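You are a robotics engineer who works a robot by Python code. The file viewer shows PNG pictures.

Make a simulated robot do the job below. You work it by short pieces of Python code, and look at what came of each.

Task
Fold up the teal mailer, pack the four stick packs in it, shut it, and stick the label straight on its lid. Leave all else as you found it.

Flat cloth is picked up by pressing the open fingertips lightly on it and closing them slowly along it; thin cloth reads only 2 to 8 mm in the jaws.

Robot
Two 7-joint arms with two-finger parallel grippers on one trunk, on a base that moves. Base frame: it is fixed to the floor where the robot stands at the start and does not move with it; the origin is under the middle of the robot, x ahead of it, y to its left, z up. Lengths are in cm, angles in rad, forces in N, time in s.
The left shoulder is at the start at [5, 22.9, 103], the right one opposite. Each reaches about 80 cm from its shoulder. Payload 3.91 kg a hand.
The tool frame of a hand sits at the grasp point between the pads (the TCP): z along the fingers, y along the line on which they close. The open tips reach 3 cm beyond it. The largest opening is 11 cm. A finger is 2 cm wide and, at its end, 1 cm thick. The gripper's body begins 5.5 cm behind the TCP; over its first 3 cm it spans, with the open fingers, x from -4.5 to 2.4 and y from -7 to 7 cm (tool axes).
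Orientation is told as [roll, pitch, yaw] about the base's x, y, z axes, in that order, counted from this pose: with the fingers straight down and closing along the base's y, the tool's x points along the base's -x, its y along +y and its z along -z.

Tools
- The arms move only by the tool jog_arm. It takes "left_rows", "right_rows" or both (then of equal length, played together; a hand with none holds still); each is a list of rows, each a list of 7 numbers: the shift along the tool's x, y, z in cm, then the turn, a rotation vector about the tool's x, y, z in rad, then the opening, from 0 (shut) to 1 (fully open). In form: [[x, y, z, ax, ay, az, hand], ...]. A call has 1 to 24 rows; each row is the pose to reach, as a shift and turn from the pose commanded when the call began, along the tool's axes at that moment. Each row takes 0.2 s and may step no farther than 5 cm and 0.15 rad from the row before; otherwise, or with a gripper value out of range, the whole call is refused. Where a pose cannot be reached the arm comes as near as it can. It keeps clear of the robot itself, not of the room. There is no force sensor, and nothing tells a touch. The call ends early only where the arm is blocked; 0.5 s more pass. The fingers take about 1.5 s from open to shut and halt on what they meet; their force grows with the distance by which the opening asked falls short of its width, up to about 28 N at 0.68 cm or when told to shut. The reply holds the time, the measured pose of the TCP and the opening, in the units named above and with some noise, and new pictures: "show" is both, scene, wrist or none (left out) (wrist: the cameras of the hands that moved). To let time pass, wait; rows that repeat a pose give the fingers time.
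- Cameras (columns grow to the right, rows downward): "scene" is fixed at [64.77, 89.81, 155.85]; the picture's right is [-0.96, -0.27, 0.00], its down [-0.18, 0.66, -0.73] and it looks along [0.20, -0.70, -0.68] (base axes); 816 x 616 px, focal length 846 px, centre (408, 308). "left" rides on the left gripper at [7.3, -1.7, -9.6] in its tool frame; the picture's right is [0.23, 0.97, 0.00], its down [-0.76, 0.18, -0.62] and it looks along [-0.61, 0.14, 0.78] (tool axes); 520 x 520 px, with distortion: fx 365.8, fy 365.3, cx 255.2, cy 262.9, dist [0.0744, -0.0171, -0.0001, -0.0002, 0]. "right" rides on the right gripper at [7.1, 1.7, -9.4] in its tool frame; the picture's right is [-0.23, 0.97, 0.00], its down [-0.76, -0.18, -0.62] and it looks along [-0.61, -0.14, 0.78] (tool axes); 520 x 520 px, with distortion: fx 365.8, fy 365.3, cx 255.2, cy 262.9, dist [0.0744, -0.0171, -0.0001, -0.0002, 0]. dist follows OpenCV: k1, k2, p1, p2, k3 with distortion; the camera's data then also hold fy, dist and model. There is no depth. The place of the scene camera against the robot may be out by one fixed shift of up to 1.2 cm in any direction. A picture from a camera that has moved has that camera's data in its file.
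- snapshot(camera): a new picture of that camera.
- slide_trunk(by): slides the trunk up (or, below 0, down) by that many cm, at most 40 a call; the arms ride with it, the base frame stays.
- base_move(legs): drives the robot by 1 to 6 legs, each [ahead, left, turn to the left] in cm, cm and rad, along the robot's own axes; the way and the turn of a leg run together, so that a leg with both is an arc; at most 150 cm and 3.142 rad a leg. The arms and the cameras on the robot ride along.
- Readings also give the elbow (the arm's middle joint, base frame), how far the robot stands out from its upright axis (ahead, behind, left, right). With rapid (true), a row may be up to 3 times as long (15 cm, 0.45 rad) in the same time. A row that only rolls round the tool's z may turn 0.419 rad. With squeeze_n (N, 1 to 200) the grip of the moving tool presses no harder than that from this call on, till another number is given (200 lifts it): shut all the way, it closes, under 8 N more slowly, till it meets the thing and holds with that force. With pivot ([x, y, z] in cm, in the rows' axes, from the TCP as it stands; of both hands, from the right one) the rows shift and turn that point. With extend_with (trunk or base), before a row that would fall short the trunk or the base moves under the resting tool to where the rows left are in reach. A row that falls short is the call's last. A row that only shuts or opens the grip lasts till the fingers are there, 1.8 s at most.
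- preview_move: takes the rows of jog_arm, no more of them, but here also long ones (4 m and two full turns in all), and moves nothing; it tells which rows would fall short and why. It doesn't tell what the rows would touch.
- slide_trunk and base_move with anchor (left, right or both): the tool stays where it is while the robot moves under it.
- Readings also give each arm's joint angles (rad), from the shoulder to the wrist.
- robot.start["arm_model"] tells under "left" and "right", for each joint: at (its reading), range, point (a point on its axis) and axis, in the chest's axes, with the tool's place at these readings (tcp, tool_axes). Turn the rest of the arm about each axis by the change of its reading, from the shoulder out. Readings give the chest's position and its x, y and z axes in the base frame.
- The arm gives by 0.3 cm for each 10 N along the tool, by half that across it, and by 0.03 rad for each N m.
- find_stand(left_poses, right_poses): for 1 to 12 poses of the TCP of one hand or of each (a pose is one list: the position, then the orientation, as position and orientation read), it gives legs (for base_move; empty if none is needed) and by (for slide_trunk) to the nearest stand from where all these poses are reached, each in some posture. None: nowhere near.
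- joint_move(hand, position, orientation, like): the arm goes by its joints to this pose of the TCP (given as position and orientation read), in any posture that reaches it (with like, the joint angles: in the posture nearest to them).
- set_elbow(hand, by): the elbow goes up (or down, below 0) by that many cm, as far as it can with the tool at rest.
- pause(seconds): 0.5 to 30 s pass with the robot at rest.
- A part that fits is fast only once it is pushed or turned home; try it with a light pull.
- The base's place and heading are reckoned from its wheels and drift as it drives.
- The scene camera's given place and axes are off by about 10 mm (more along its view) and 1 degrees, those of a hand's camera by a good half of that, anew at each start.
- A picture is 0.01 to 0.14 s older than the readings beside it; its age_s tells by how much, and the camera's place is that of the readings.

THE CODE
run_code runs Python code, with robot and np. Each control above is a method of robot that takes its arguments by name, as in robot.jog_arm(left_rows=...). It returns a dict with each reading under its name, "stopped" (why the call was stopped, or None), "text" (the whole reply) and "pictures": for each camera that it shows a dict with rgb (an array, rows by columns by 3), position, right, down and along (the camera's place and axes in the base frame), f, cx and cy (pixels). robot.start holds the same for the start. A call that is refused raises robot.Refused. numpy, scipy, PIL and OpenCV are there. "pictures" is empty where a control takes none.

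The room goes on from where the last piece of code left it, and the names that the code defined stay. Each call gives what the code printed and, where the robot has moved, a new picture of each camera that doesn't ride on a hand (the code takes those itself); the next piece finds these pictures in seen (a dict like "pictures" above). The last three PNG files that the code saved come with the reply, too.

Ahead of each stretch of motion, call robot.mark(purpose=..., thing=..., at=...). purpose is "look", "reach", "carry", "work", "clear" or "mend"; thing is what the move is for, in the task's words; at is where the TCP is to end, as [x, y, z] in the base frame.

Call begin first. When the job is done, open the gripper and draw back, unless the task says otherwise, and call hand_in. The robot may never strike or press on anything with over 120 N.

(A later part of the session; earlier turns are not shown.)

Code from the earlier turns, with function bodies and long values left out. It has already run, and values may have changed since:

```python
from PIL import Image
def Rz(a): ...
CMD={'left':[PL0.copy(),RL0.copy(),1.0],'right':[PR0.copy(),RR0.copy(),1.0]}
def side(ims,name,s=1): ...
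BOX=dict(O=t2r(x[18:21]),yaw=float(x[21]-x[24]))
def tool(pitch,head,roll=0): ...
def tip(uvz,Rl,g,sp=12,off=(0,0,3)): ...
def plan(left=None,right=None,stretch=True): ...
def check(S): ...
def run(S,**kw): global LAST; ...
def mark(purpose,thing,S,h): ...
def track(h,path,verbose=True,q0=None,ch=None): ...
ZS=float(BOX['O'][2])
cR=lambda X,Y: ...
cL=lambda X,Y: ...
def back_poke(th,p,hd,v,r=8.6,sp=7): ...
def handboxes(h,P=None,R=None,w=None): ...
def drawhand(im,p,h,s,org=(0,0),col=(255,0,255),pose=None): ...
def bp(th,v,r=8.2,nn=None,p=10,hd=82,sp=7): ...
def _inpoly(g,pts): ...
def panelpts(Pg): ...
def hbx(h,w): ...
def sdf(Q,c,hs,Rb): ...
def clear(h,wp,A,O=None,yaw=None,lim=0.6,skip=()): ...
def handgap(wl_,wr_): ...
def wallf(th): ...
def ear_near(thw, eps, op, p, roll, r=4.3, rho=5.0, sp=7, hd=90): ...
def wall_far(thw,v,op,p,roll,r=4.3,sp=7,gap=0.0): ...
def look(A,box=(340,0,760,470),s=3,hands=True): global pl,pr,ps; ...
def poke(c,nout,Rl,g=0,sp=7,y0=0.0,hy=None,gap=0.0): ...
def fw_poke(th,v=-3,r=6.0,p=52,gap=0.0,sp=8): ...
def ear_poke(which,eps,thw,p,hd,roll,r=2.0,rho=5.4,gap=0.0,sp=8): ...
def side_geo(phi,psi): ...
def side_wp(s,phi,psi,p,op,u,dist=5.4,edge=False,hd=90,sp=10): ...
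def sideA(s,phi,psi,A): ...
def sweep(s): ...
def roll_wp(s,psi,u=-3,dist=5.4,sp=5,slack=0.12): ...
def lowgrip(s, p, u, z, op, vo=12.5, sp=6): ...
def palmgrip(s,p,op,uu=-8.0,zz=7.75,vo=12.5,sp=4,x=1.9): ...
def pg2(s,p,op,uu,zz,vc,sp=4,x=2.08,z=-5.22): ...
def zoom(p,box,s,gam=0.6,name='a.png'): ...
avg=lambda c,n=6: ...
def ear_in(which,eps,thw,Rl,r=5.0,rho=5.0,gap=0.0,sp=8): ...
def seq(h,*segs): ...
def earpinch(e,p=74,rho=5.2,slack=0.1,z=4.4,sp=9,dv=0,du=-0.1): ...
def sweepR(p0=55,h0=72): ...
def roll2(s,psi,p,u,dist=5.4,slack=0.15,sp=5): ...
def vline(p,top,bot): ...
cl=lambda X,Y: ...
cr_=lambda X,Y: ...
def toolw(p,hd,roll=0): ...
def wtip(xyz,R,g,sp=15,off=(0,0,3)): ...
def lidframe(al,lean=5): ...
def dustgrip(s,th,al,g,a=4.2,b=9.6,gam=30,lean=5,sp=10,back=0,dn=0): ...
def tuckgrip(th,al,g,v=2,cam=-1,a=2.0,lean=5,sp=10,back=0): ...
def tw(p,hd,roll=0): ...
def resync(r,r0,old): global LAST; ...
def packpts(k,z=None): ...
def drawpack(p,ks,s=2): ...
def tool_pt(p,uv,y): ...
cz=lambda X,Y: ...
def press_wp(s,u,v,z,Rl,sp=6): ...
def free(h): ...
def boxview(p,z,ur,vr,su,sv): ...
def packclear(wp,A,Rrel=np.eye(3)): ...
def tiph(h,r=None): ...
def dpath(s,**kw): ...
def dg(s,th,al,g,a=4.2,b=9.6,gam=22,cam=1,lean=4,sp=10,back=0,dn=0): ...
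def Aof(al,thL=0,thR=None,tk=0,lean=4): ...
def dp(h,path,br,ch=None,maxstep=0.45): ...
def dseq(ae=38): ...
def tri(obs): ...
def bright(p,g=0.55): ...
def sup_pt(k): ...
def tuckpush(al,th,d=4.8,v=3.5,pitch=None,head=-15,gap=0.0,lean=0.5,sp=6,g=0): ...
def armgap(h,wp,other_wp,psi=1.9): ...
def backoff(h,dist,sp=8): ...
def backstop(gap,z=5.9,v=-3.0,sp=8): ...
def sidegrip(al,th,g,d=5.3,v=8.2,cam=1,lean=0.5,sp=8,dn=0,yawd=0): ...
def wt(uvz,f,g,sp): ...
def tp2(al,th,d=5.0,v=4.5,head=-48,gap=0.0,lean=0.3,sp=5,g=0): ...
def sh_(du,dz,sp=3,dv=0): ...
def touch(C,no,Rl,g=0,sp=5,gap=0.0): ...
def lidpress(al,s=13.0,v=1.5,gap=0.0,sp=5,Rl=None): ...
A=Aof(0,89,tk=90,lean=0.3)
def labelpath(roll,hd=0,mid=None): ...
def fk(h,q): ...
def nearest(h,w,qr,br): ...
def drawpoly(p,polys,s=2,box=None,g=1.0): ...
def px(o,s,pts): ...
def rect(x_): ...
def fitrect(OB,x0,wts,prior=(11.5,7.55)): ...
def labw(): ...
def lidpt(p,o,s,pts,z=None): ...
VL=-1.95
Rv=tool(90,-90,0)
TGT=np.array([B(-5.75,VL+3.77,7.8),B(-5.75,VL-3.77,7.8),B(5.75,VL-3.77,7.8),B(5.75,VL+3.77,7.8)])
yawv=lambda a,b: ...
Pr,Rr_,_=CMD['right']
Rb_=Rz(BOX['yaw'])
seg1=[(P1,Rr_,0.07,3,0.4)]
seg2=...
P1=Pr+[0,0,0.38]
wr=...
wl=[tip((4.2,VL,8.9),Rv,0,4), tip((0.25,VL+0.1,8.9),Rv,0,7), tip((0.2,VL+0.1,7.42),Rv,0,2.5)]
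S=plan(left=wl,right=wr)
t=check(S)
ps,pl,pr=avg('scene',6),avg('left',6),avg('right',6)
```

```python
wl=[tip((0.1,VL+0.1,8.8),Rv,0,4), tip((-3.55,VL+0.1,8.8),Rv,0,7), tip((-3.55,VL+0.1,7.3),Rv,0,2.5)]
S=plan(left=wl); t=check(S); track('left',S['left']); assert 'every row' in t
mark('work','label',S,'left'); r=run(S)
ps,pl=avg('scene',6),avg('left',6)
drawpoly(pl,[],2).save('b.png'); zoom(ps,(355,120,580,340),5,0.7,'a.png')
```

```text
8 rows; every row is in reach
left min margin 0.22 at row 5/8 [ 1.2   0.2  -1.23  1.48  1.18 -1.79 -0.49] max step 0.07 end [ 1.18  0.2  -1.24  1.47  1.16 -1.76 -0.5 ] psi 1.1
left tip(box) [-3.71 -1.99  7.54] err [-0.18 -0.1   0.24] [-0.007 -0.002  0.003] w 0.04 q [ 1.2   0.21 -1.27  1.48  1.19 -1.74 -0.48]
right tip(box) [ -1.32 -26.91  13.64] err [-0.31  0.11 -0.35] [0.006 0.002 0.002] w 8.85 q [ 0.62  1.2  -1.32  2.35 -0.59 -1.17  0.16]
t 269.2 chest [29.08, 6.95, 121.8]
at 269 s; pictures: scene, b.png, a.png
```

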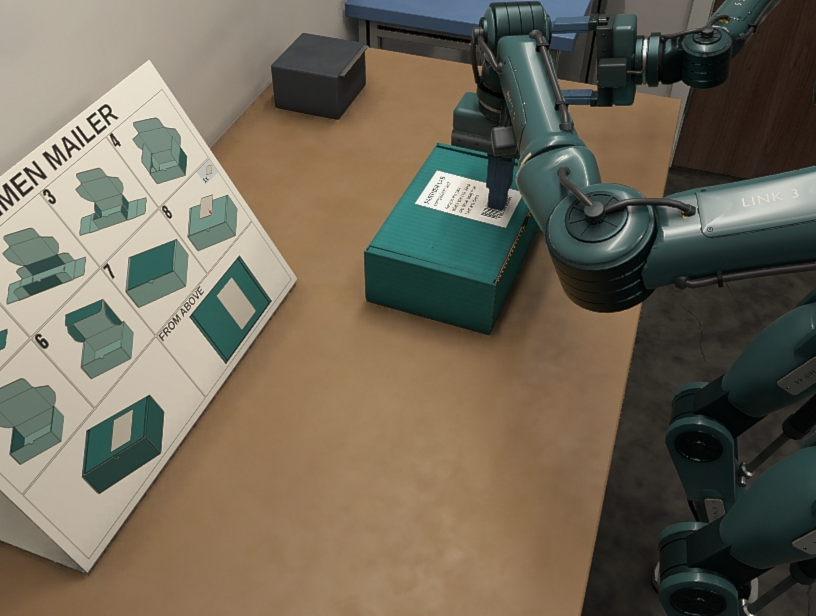

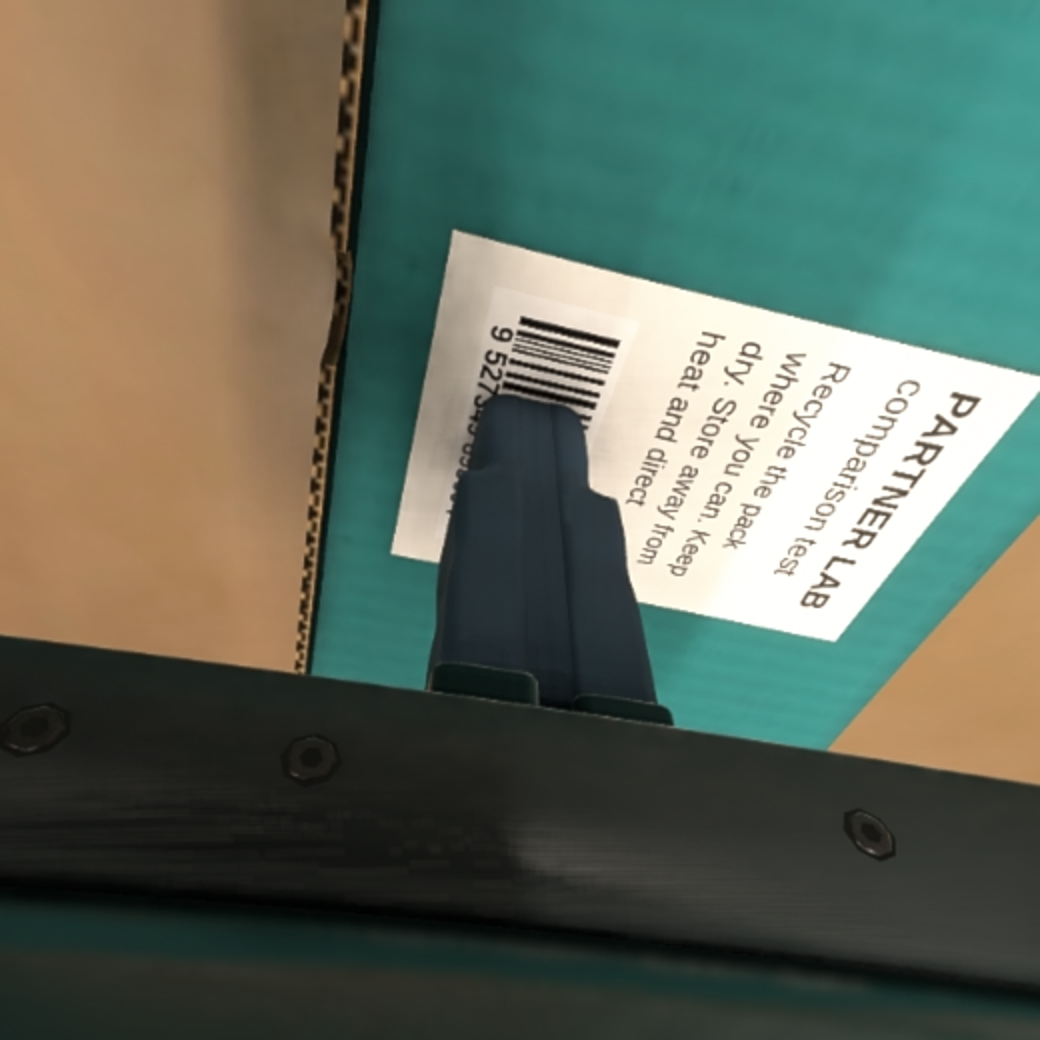

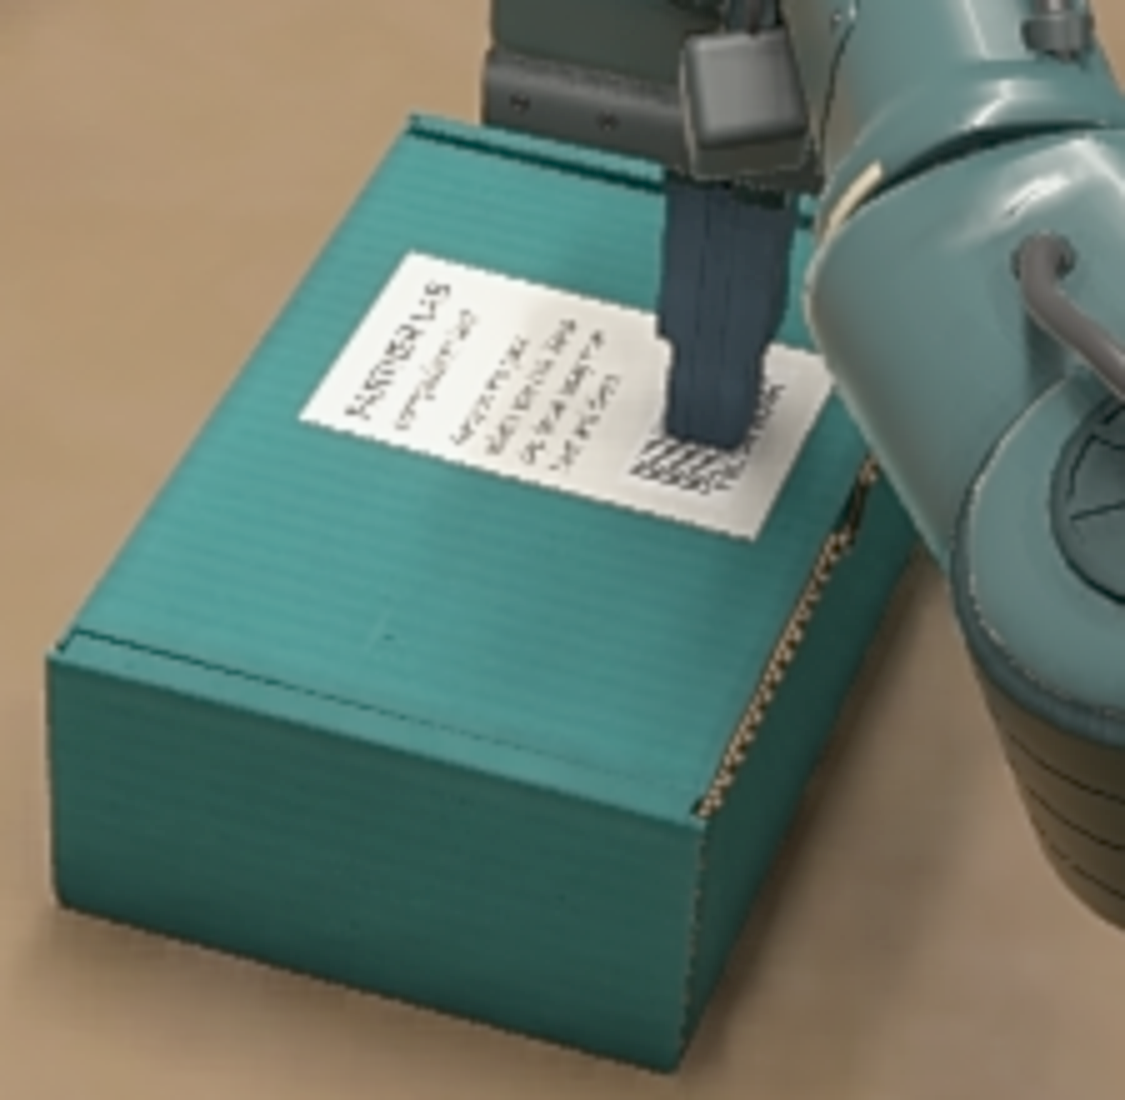

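```python
wl=[tip((-3.5,VL+0.1,8.8),Rv,0,4), tip((3.9,VL+0.1,9.0),Rv,0,10), tip((4.0,VL+0.1,7.38),Rv,0,2.5)]
S=plan(left=wl); t=check(S); assert 'every row' in t
mark('work','label',S,'left'); r=run(S)
wl=[tip((4.0,VL+0.1,10.5),Rv,0,6), tip((0.5,1.5,20),tool(86,-88,0),0.6,14)]
S=plan(left=wl); t=check(S); track('left',S['left']); assert 'every row' in t
mark('clear','teal mailer',S,'left'); r=run(S)
ps,pl=avg('scene',6),avg('left',8)
drawpoly(pl,[],2).save('b.png'); zoom(ps,(355,120,580,340),5,0.7,'a.png')
```

```text
9 rows; every row is in reach
left tip(box) [ 3.76 -1.91  7.81] err [-0.25 -0.02  0.43] [-0.006 -0.002  0.002] w 0.04 q [ 1.28  0.06 -1.25  1.06  1.17 -1.67 -0.73]
right tip(box) [ -1.36 -26.92  13.67] err [-0.35  0.11 -0.32] [0.006 0.002 0.002] w 8.85 q [ 0.62  1.2  -1.32  2.35 -0.59 -1.17  0.16]
t 271.3 chest [29.03, 6.96, 121.8]
8 rows; every row is in reach
left min margin 0.22 at row 6/8 [ 1.41  0.18 -1.22  1.25  1.34 -1.78 -0.63] max step 0.11 end [ 1.51  0.27 -1.27  1.34  1.49 -1.78 -0.57] psi 1.3
left tip(box) [ 0.3   1.55 20.09] err [-0.2   0.07  0.09] [-0.001  0.     0.001] w 6.59 q [ 1.51  0.28 -1.26  1.36  1.49 -1.78 -0.56]
right tip(box) [ -1.23 -27.01  13.71] err [-0.23  0.01 -0.28] [0.006 0.002 0.002] w 8.85 q [ 0.62  1.2  -1.32  2.35 -0.59 -1.17  0.16]
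t 273.5 chest [29.12, 6.92, 121.65]
at 273 s; pictures: scene, b.png, a.png
```

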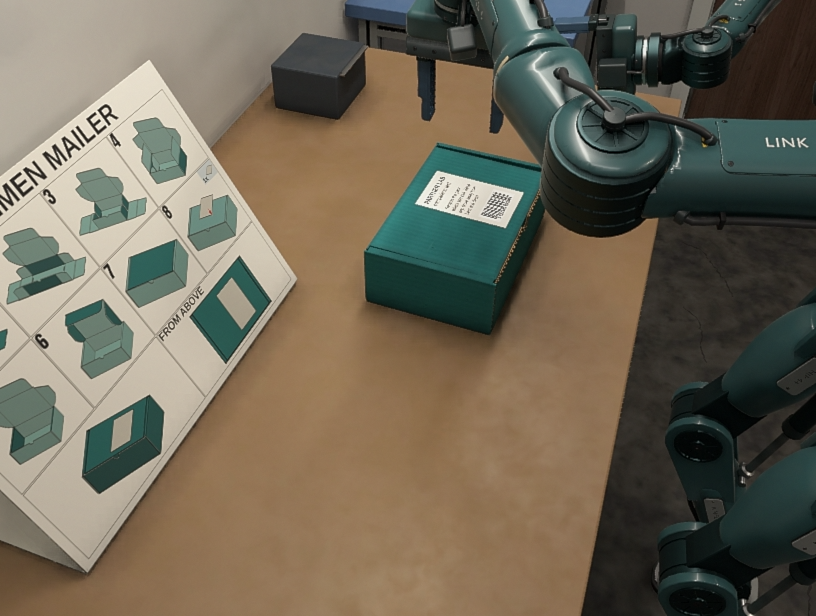

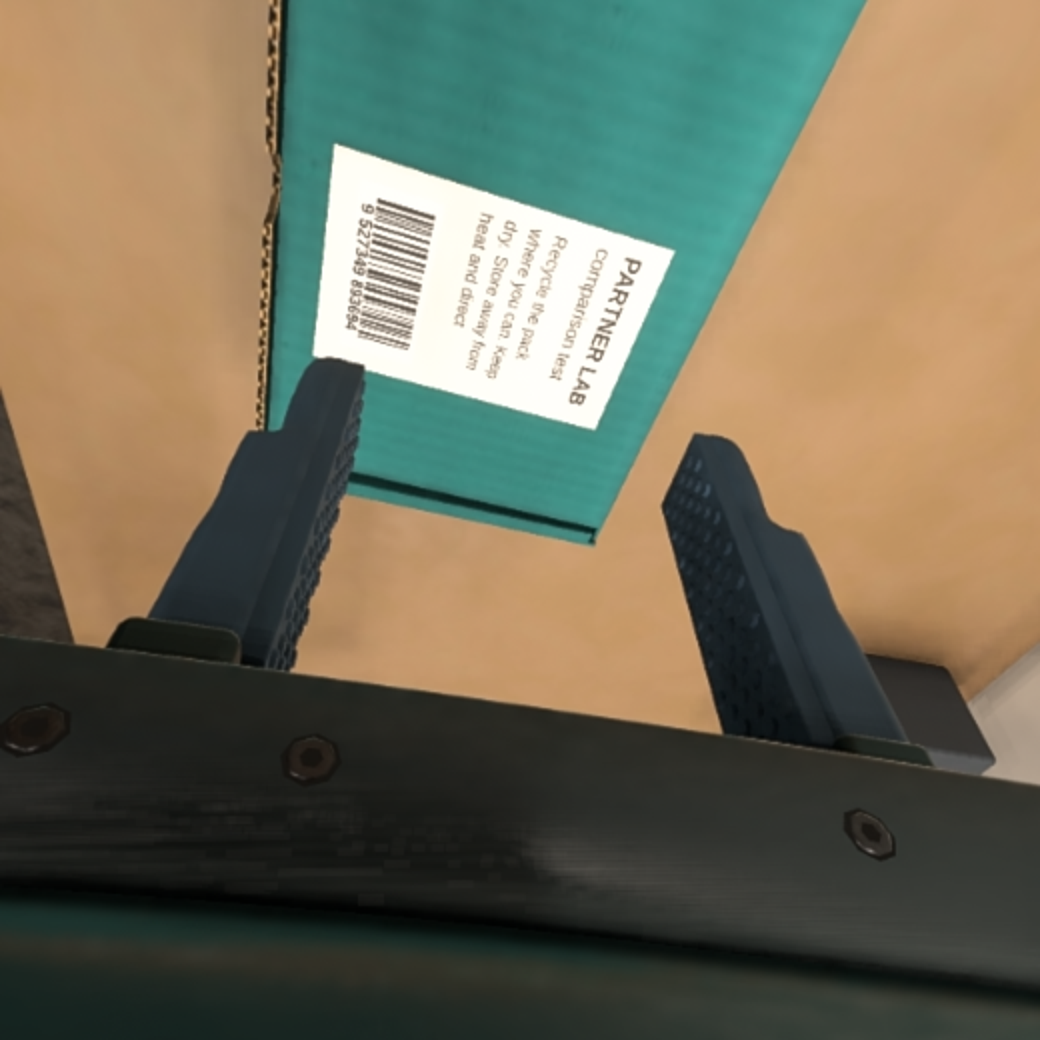

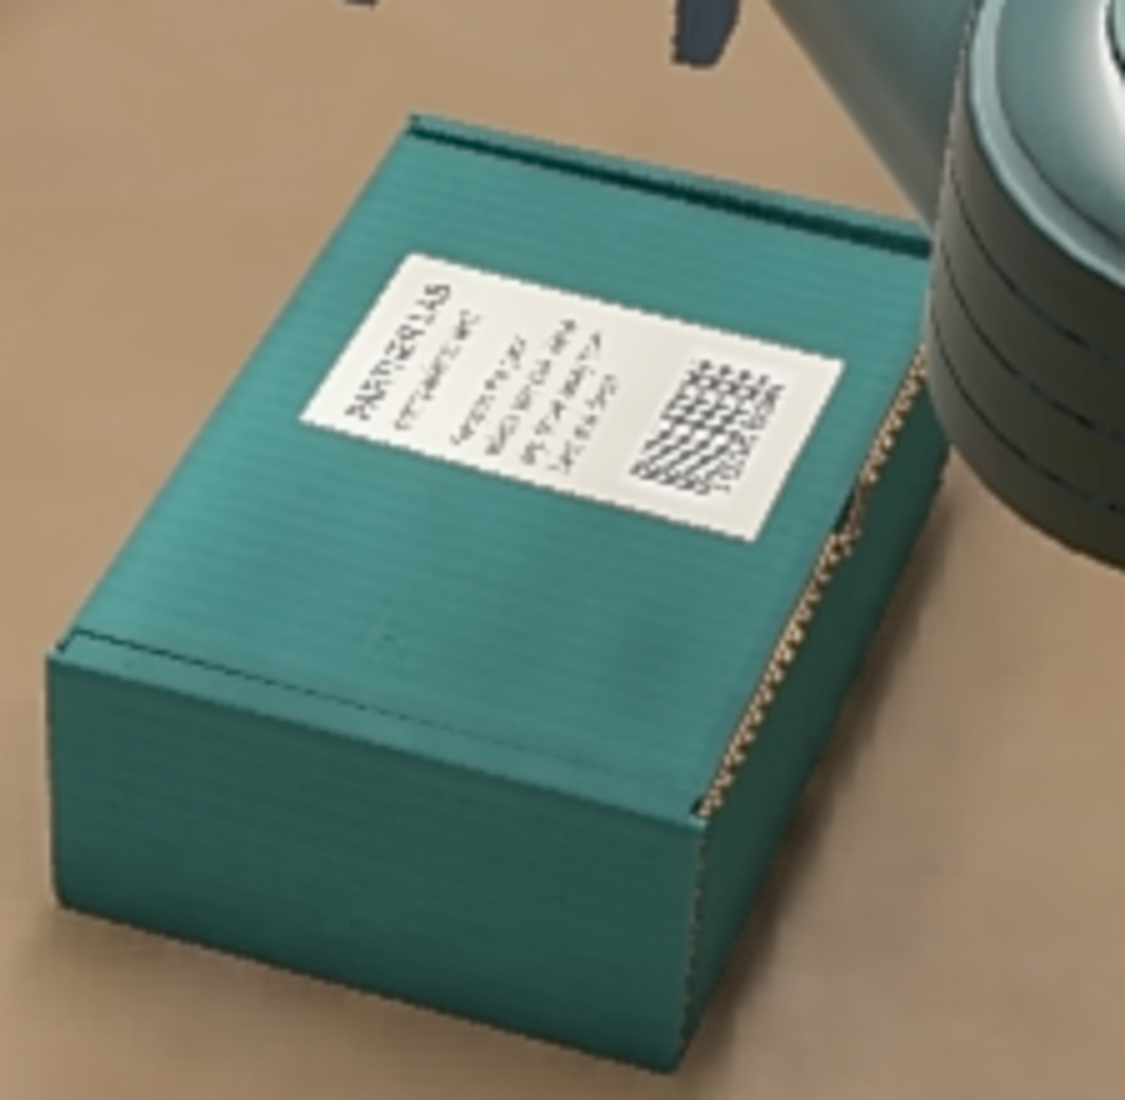

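```python
Lc=lidpt(pl,(0,0),2,[(334,144),(313,356),(596,429),(675,252)],ZS+7.68); Ed=lidpt(pl,(0,0),2,[(866,0),(596,528),(290,0),(269,428),(352,481),(590,535)],ZS+7.68)
yawu=lambda a,b: round(float(np.degrees(np.arctan2(a[1]-b[1],a[0]-b[0]))),2)
print(Lc.round(2)); print(Ed.round(2))
print('label long',yawu(Lc[3],Lc[0]),yawu(Lc[2],Lc[1]),'short',yawv(Lc[0],Lc[1]),yawv(Lc[3],Lc[2]),'| lid back',yawv(Ed[0],Ed[1]),'front',yawv(Ed[2],Ed[3]),'right',yawu(Ed[5],Ed[4]))
wl=[tip((-2,12,21),tool(80,-75,0),0.85,16), tip((-5,28,19),tool(72,-55,0),0.85,16)]
S=plan(left=wl); t=check(S); track('left',S['left']); assert 'every row' in t
mark('clear','teal mailer',S,'left'); r=run(S)
ps,pl=avg('scene',6),avg('left',6)
st=robot.start['pictures']['scene']['rgb']
side([Image.fromarray(st),Image.fromarray(ps['rgb'])],'a.png',1.1); drawpoly(pl,[],2,None,0.8).save('b.png')
```

```text
[[-6.01  1.88  7.68]
 [-6.06 -5.66  7.68]
 [ 5.35 -5.84  7.68]
 [ 5.41  1.69  7.68]]
[[  7.46   9.16   7.68]
 [  7.25 -11.05   7.68]
 [ -7.48   5.08   7.68]
 [ -7.5   -9.52   7.68]
 [ -3.91 -11.38   7.68]
 [  7.13 -11.55   7.68]]
label long -0.94 -0.88 short -0.37 -0.43 | lid back -0.59 front -0.08 right -0.87
9 rows; every row is in reach
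left min margin 0.24 at row 1/9 [ 1.51  0.38 -1.26  1.44  1.52 -1.76 -0.51] max step 0.11 end [ 1.28  1.13 -1.05  1.74  1.63 -1.56 -0.47] psi 1.3
left tip(box) [-5.08 28.04 19.05] err [-0.05  0.05  0.06] [0.001 0.007 0.001] w 9.4 q [ 1.25  1.12 -1.01  1.74  1.62 -1.58 -0.46]
right tip(box) [ -1.22 -27.02  13.72] err [-0.22 -0.   -0.27] [0.006 0.004 0.002] w 8.85 q [ 0.62  1.2  -1.32  2.35 -0.59 -1.17  0.16]
t 275.7 chest [29.14, 6.91, 121.66]
at 276 s; pictures: scene, a.png, b.png
```

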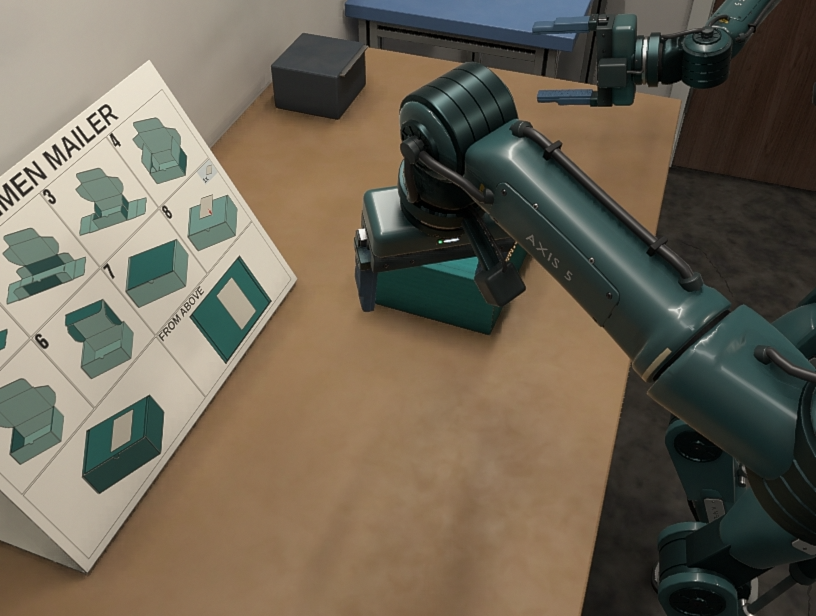

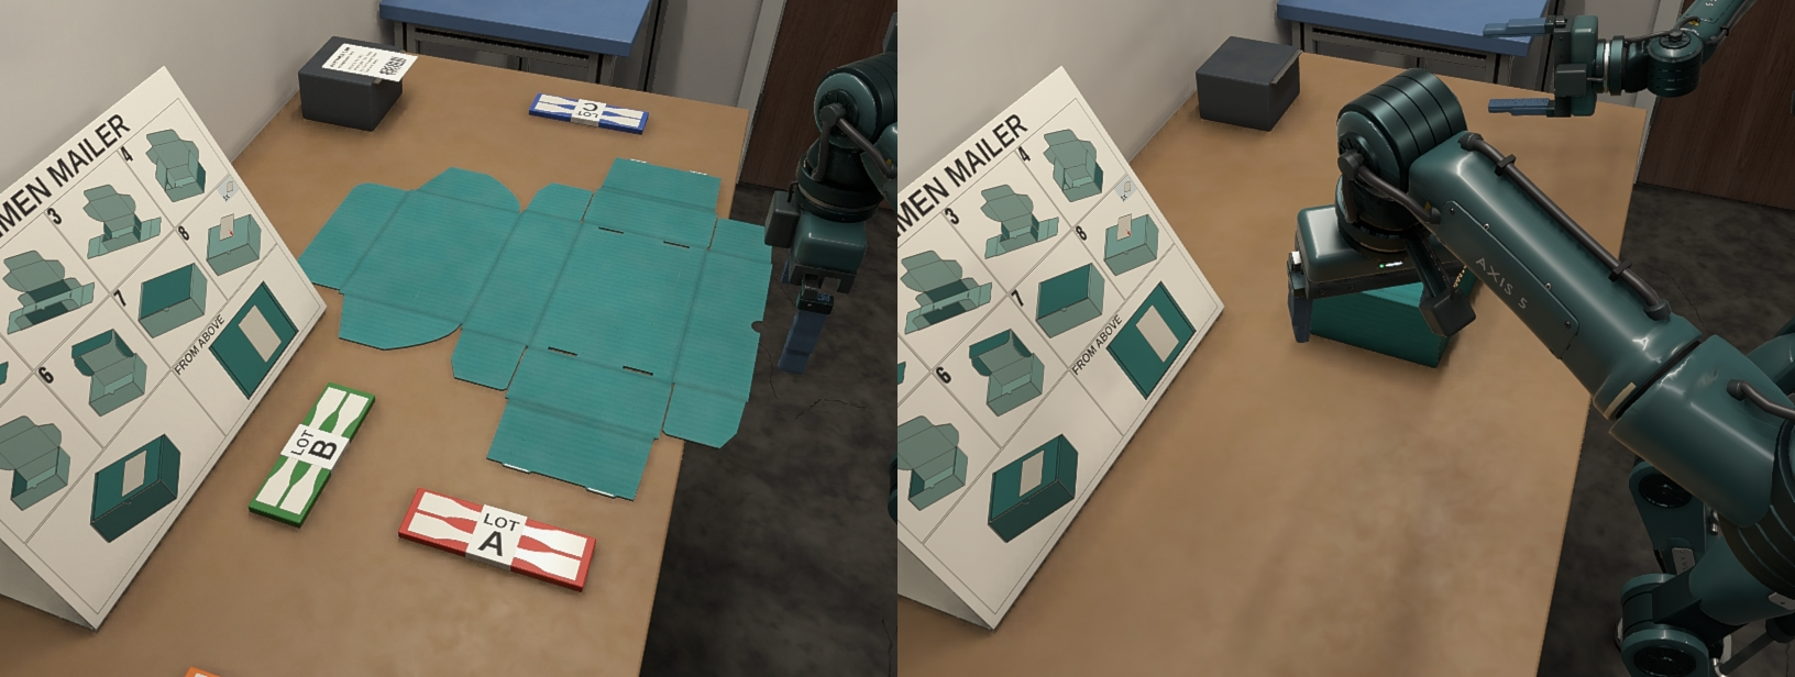

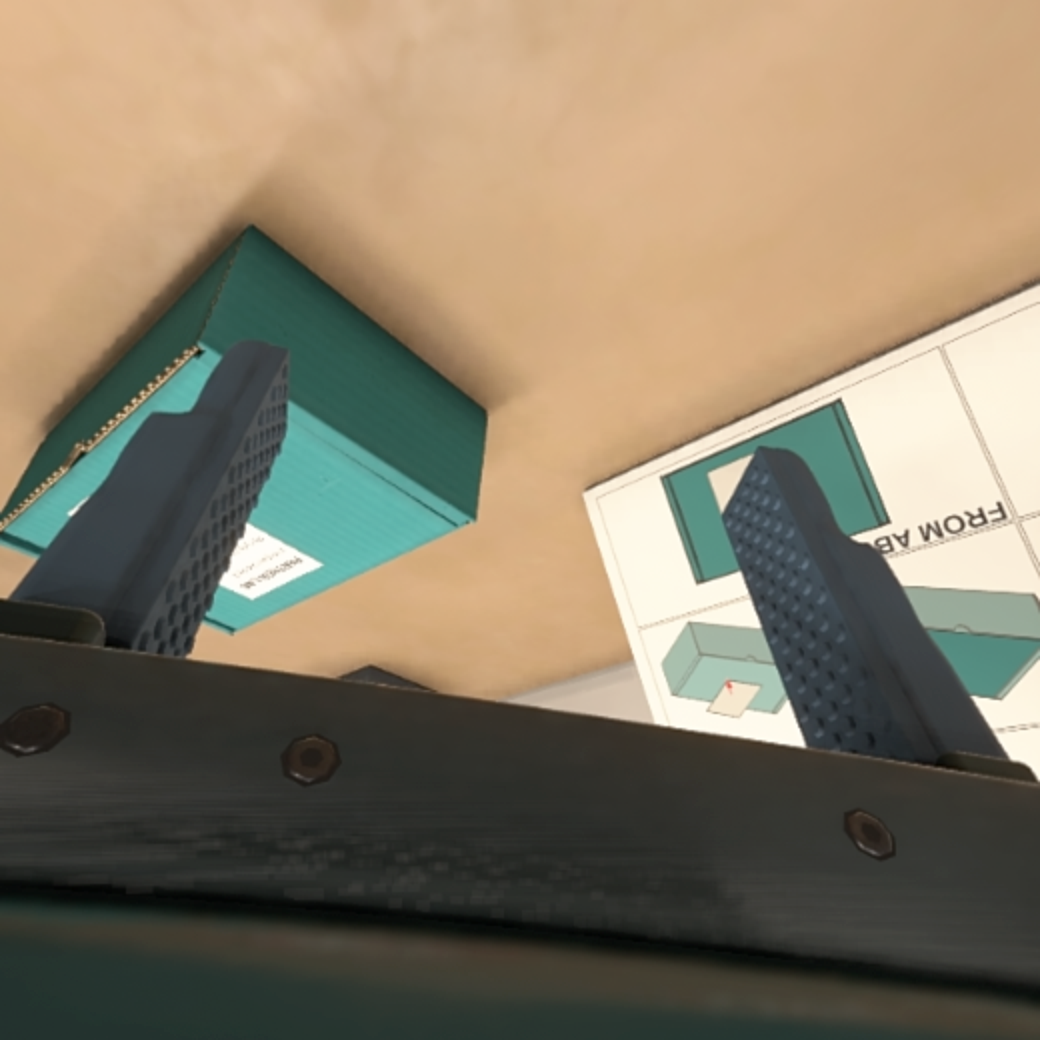

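Request:
hand_in()

```text
Handed in.
```

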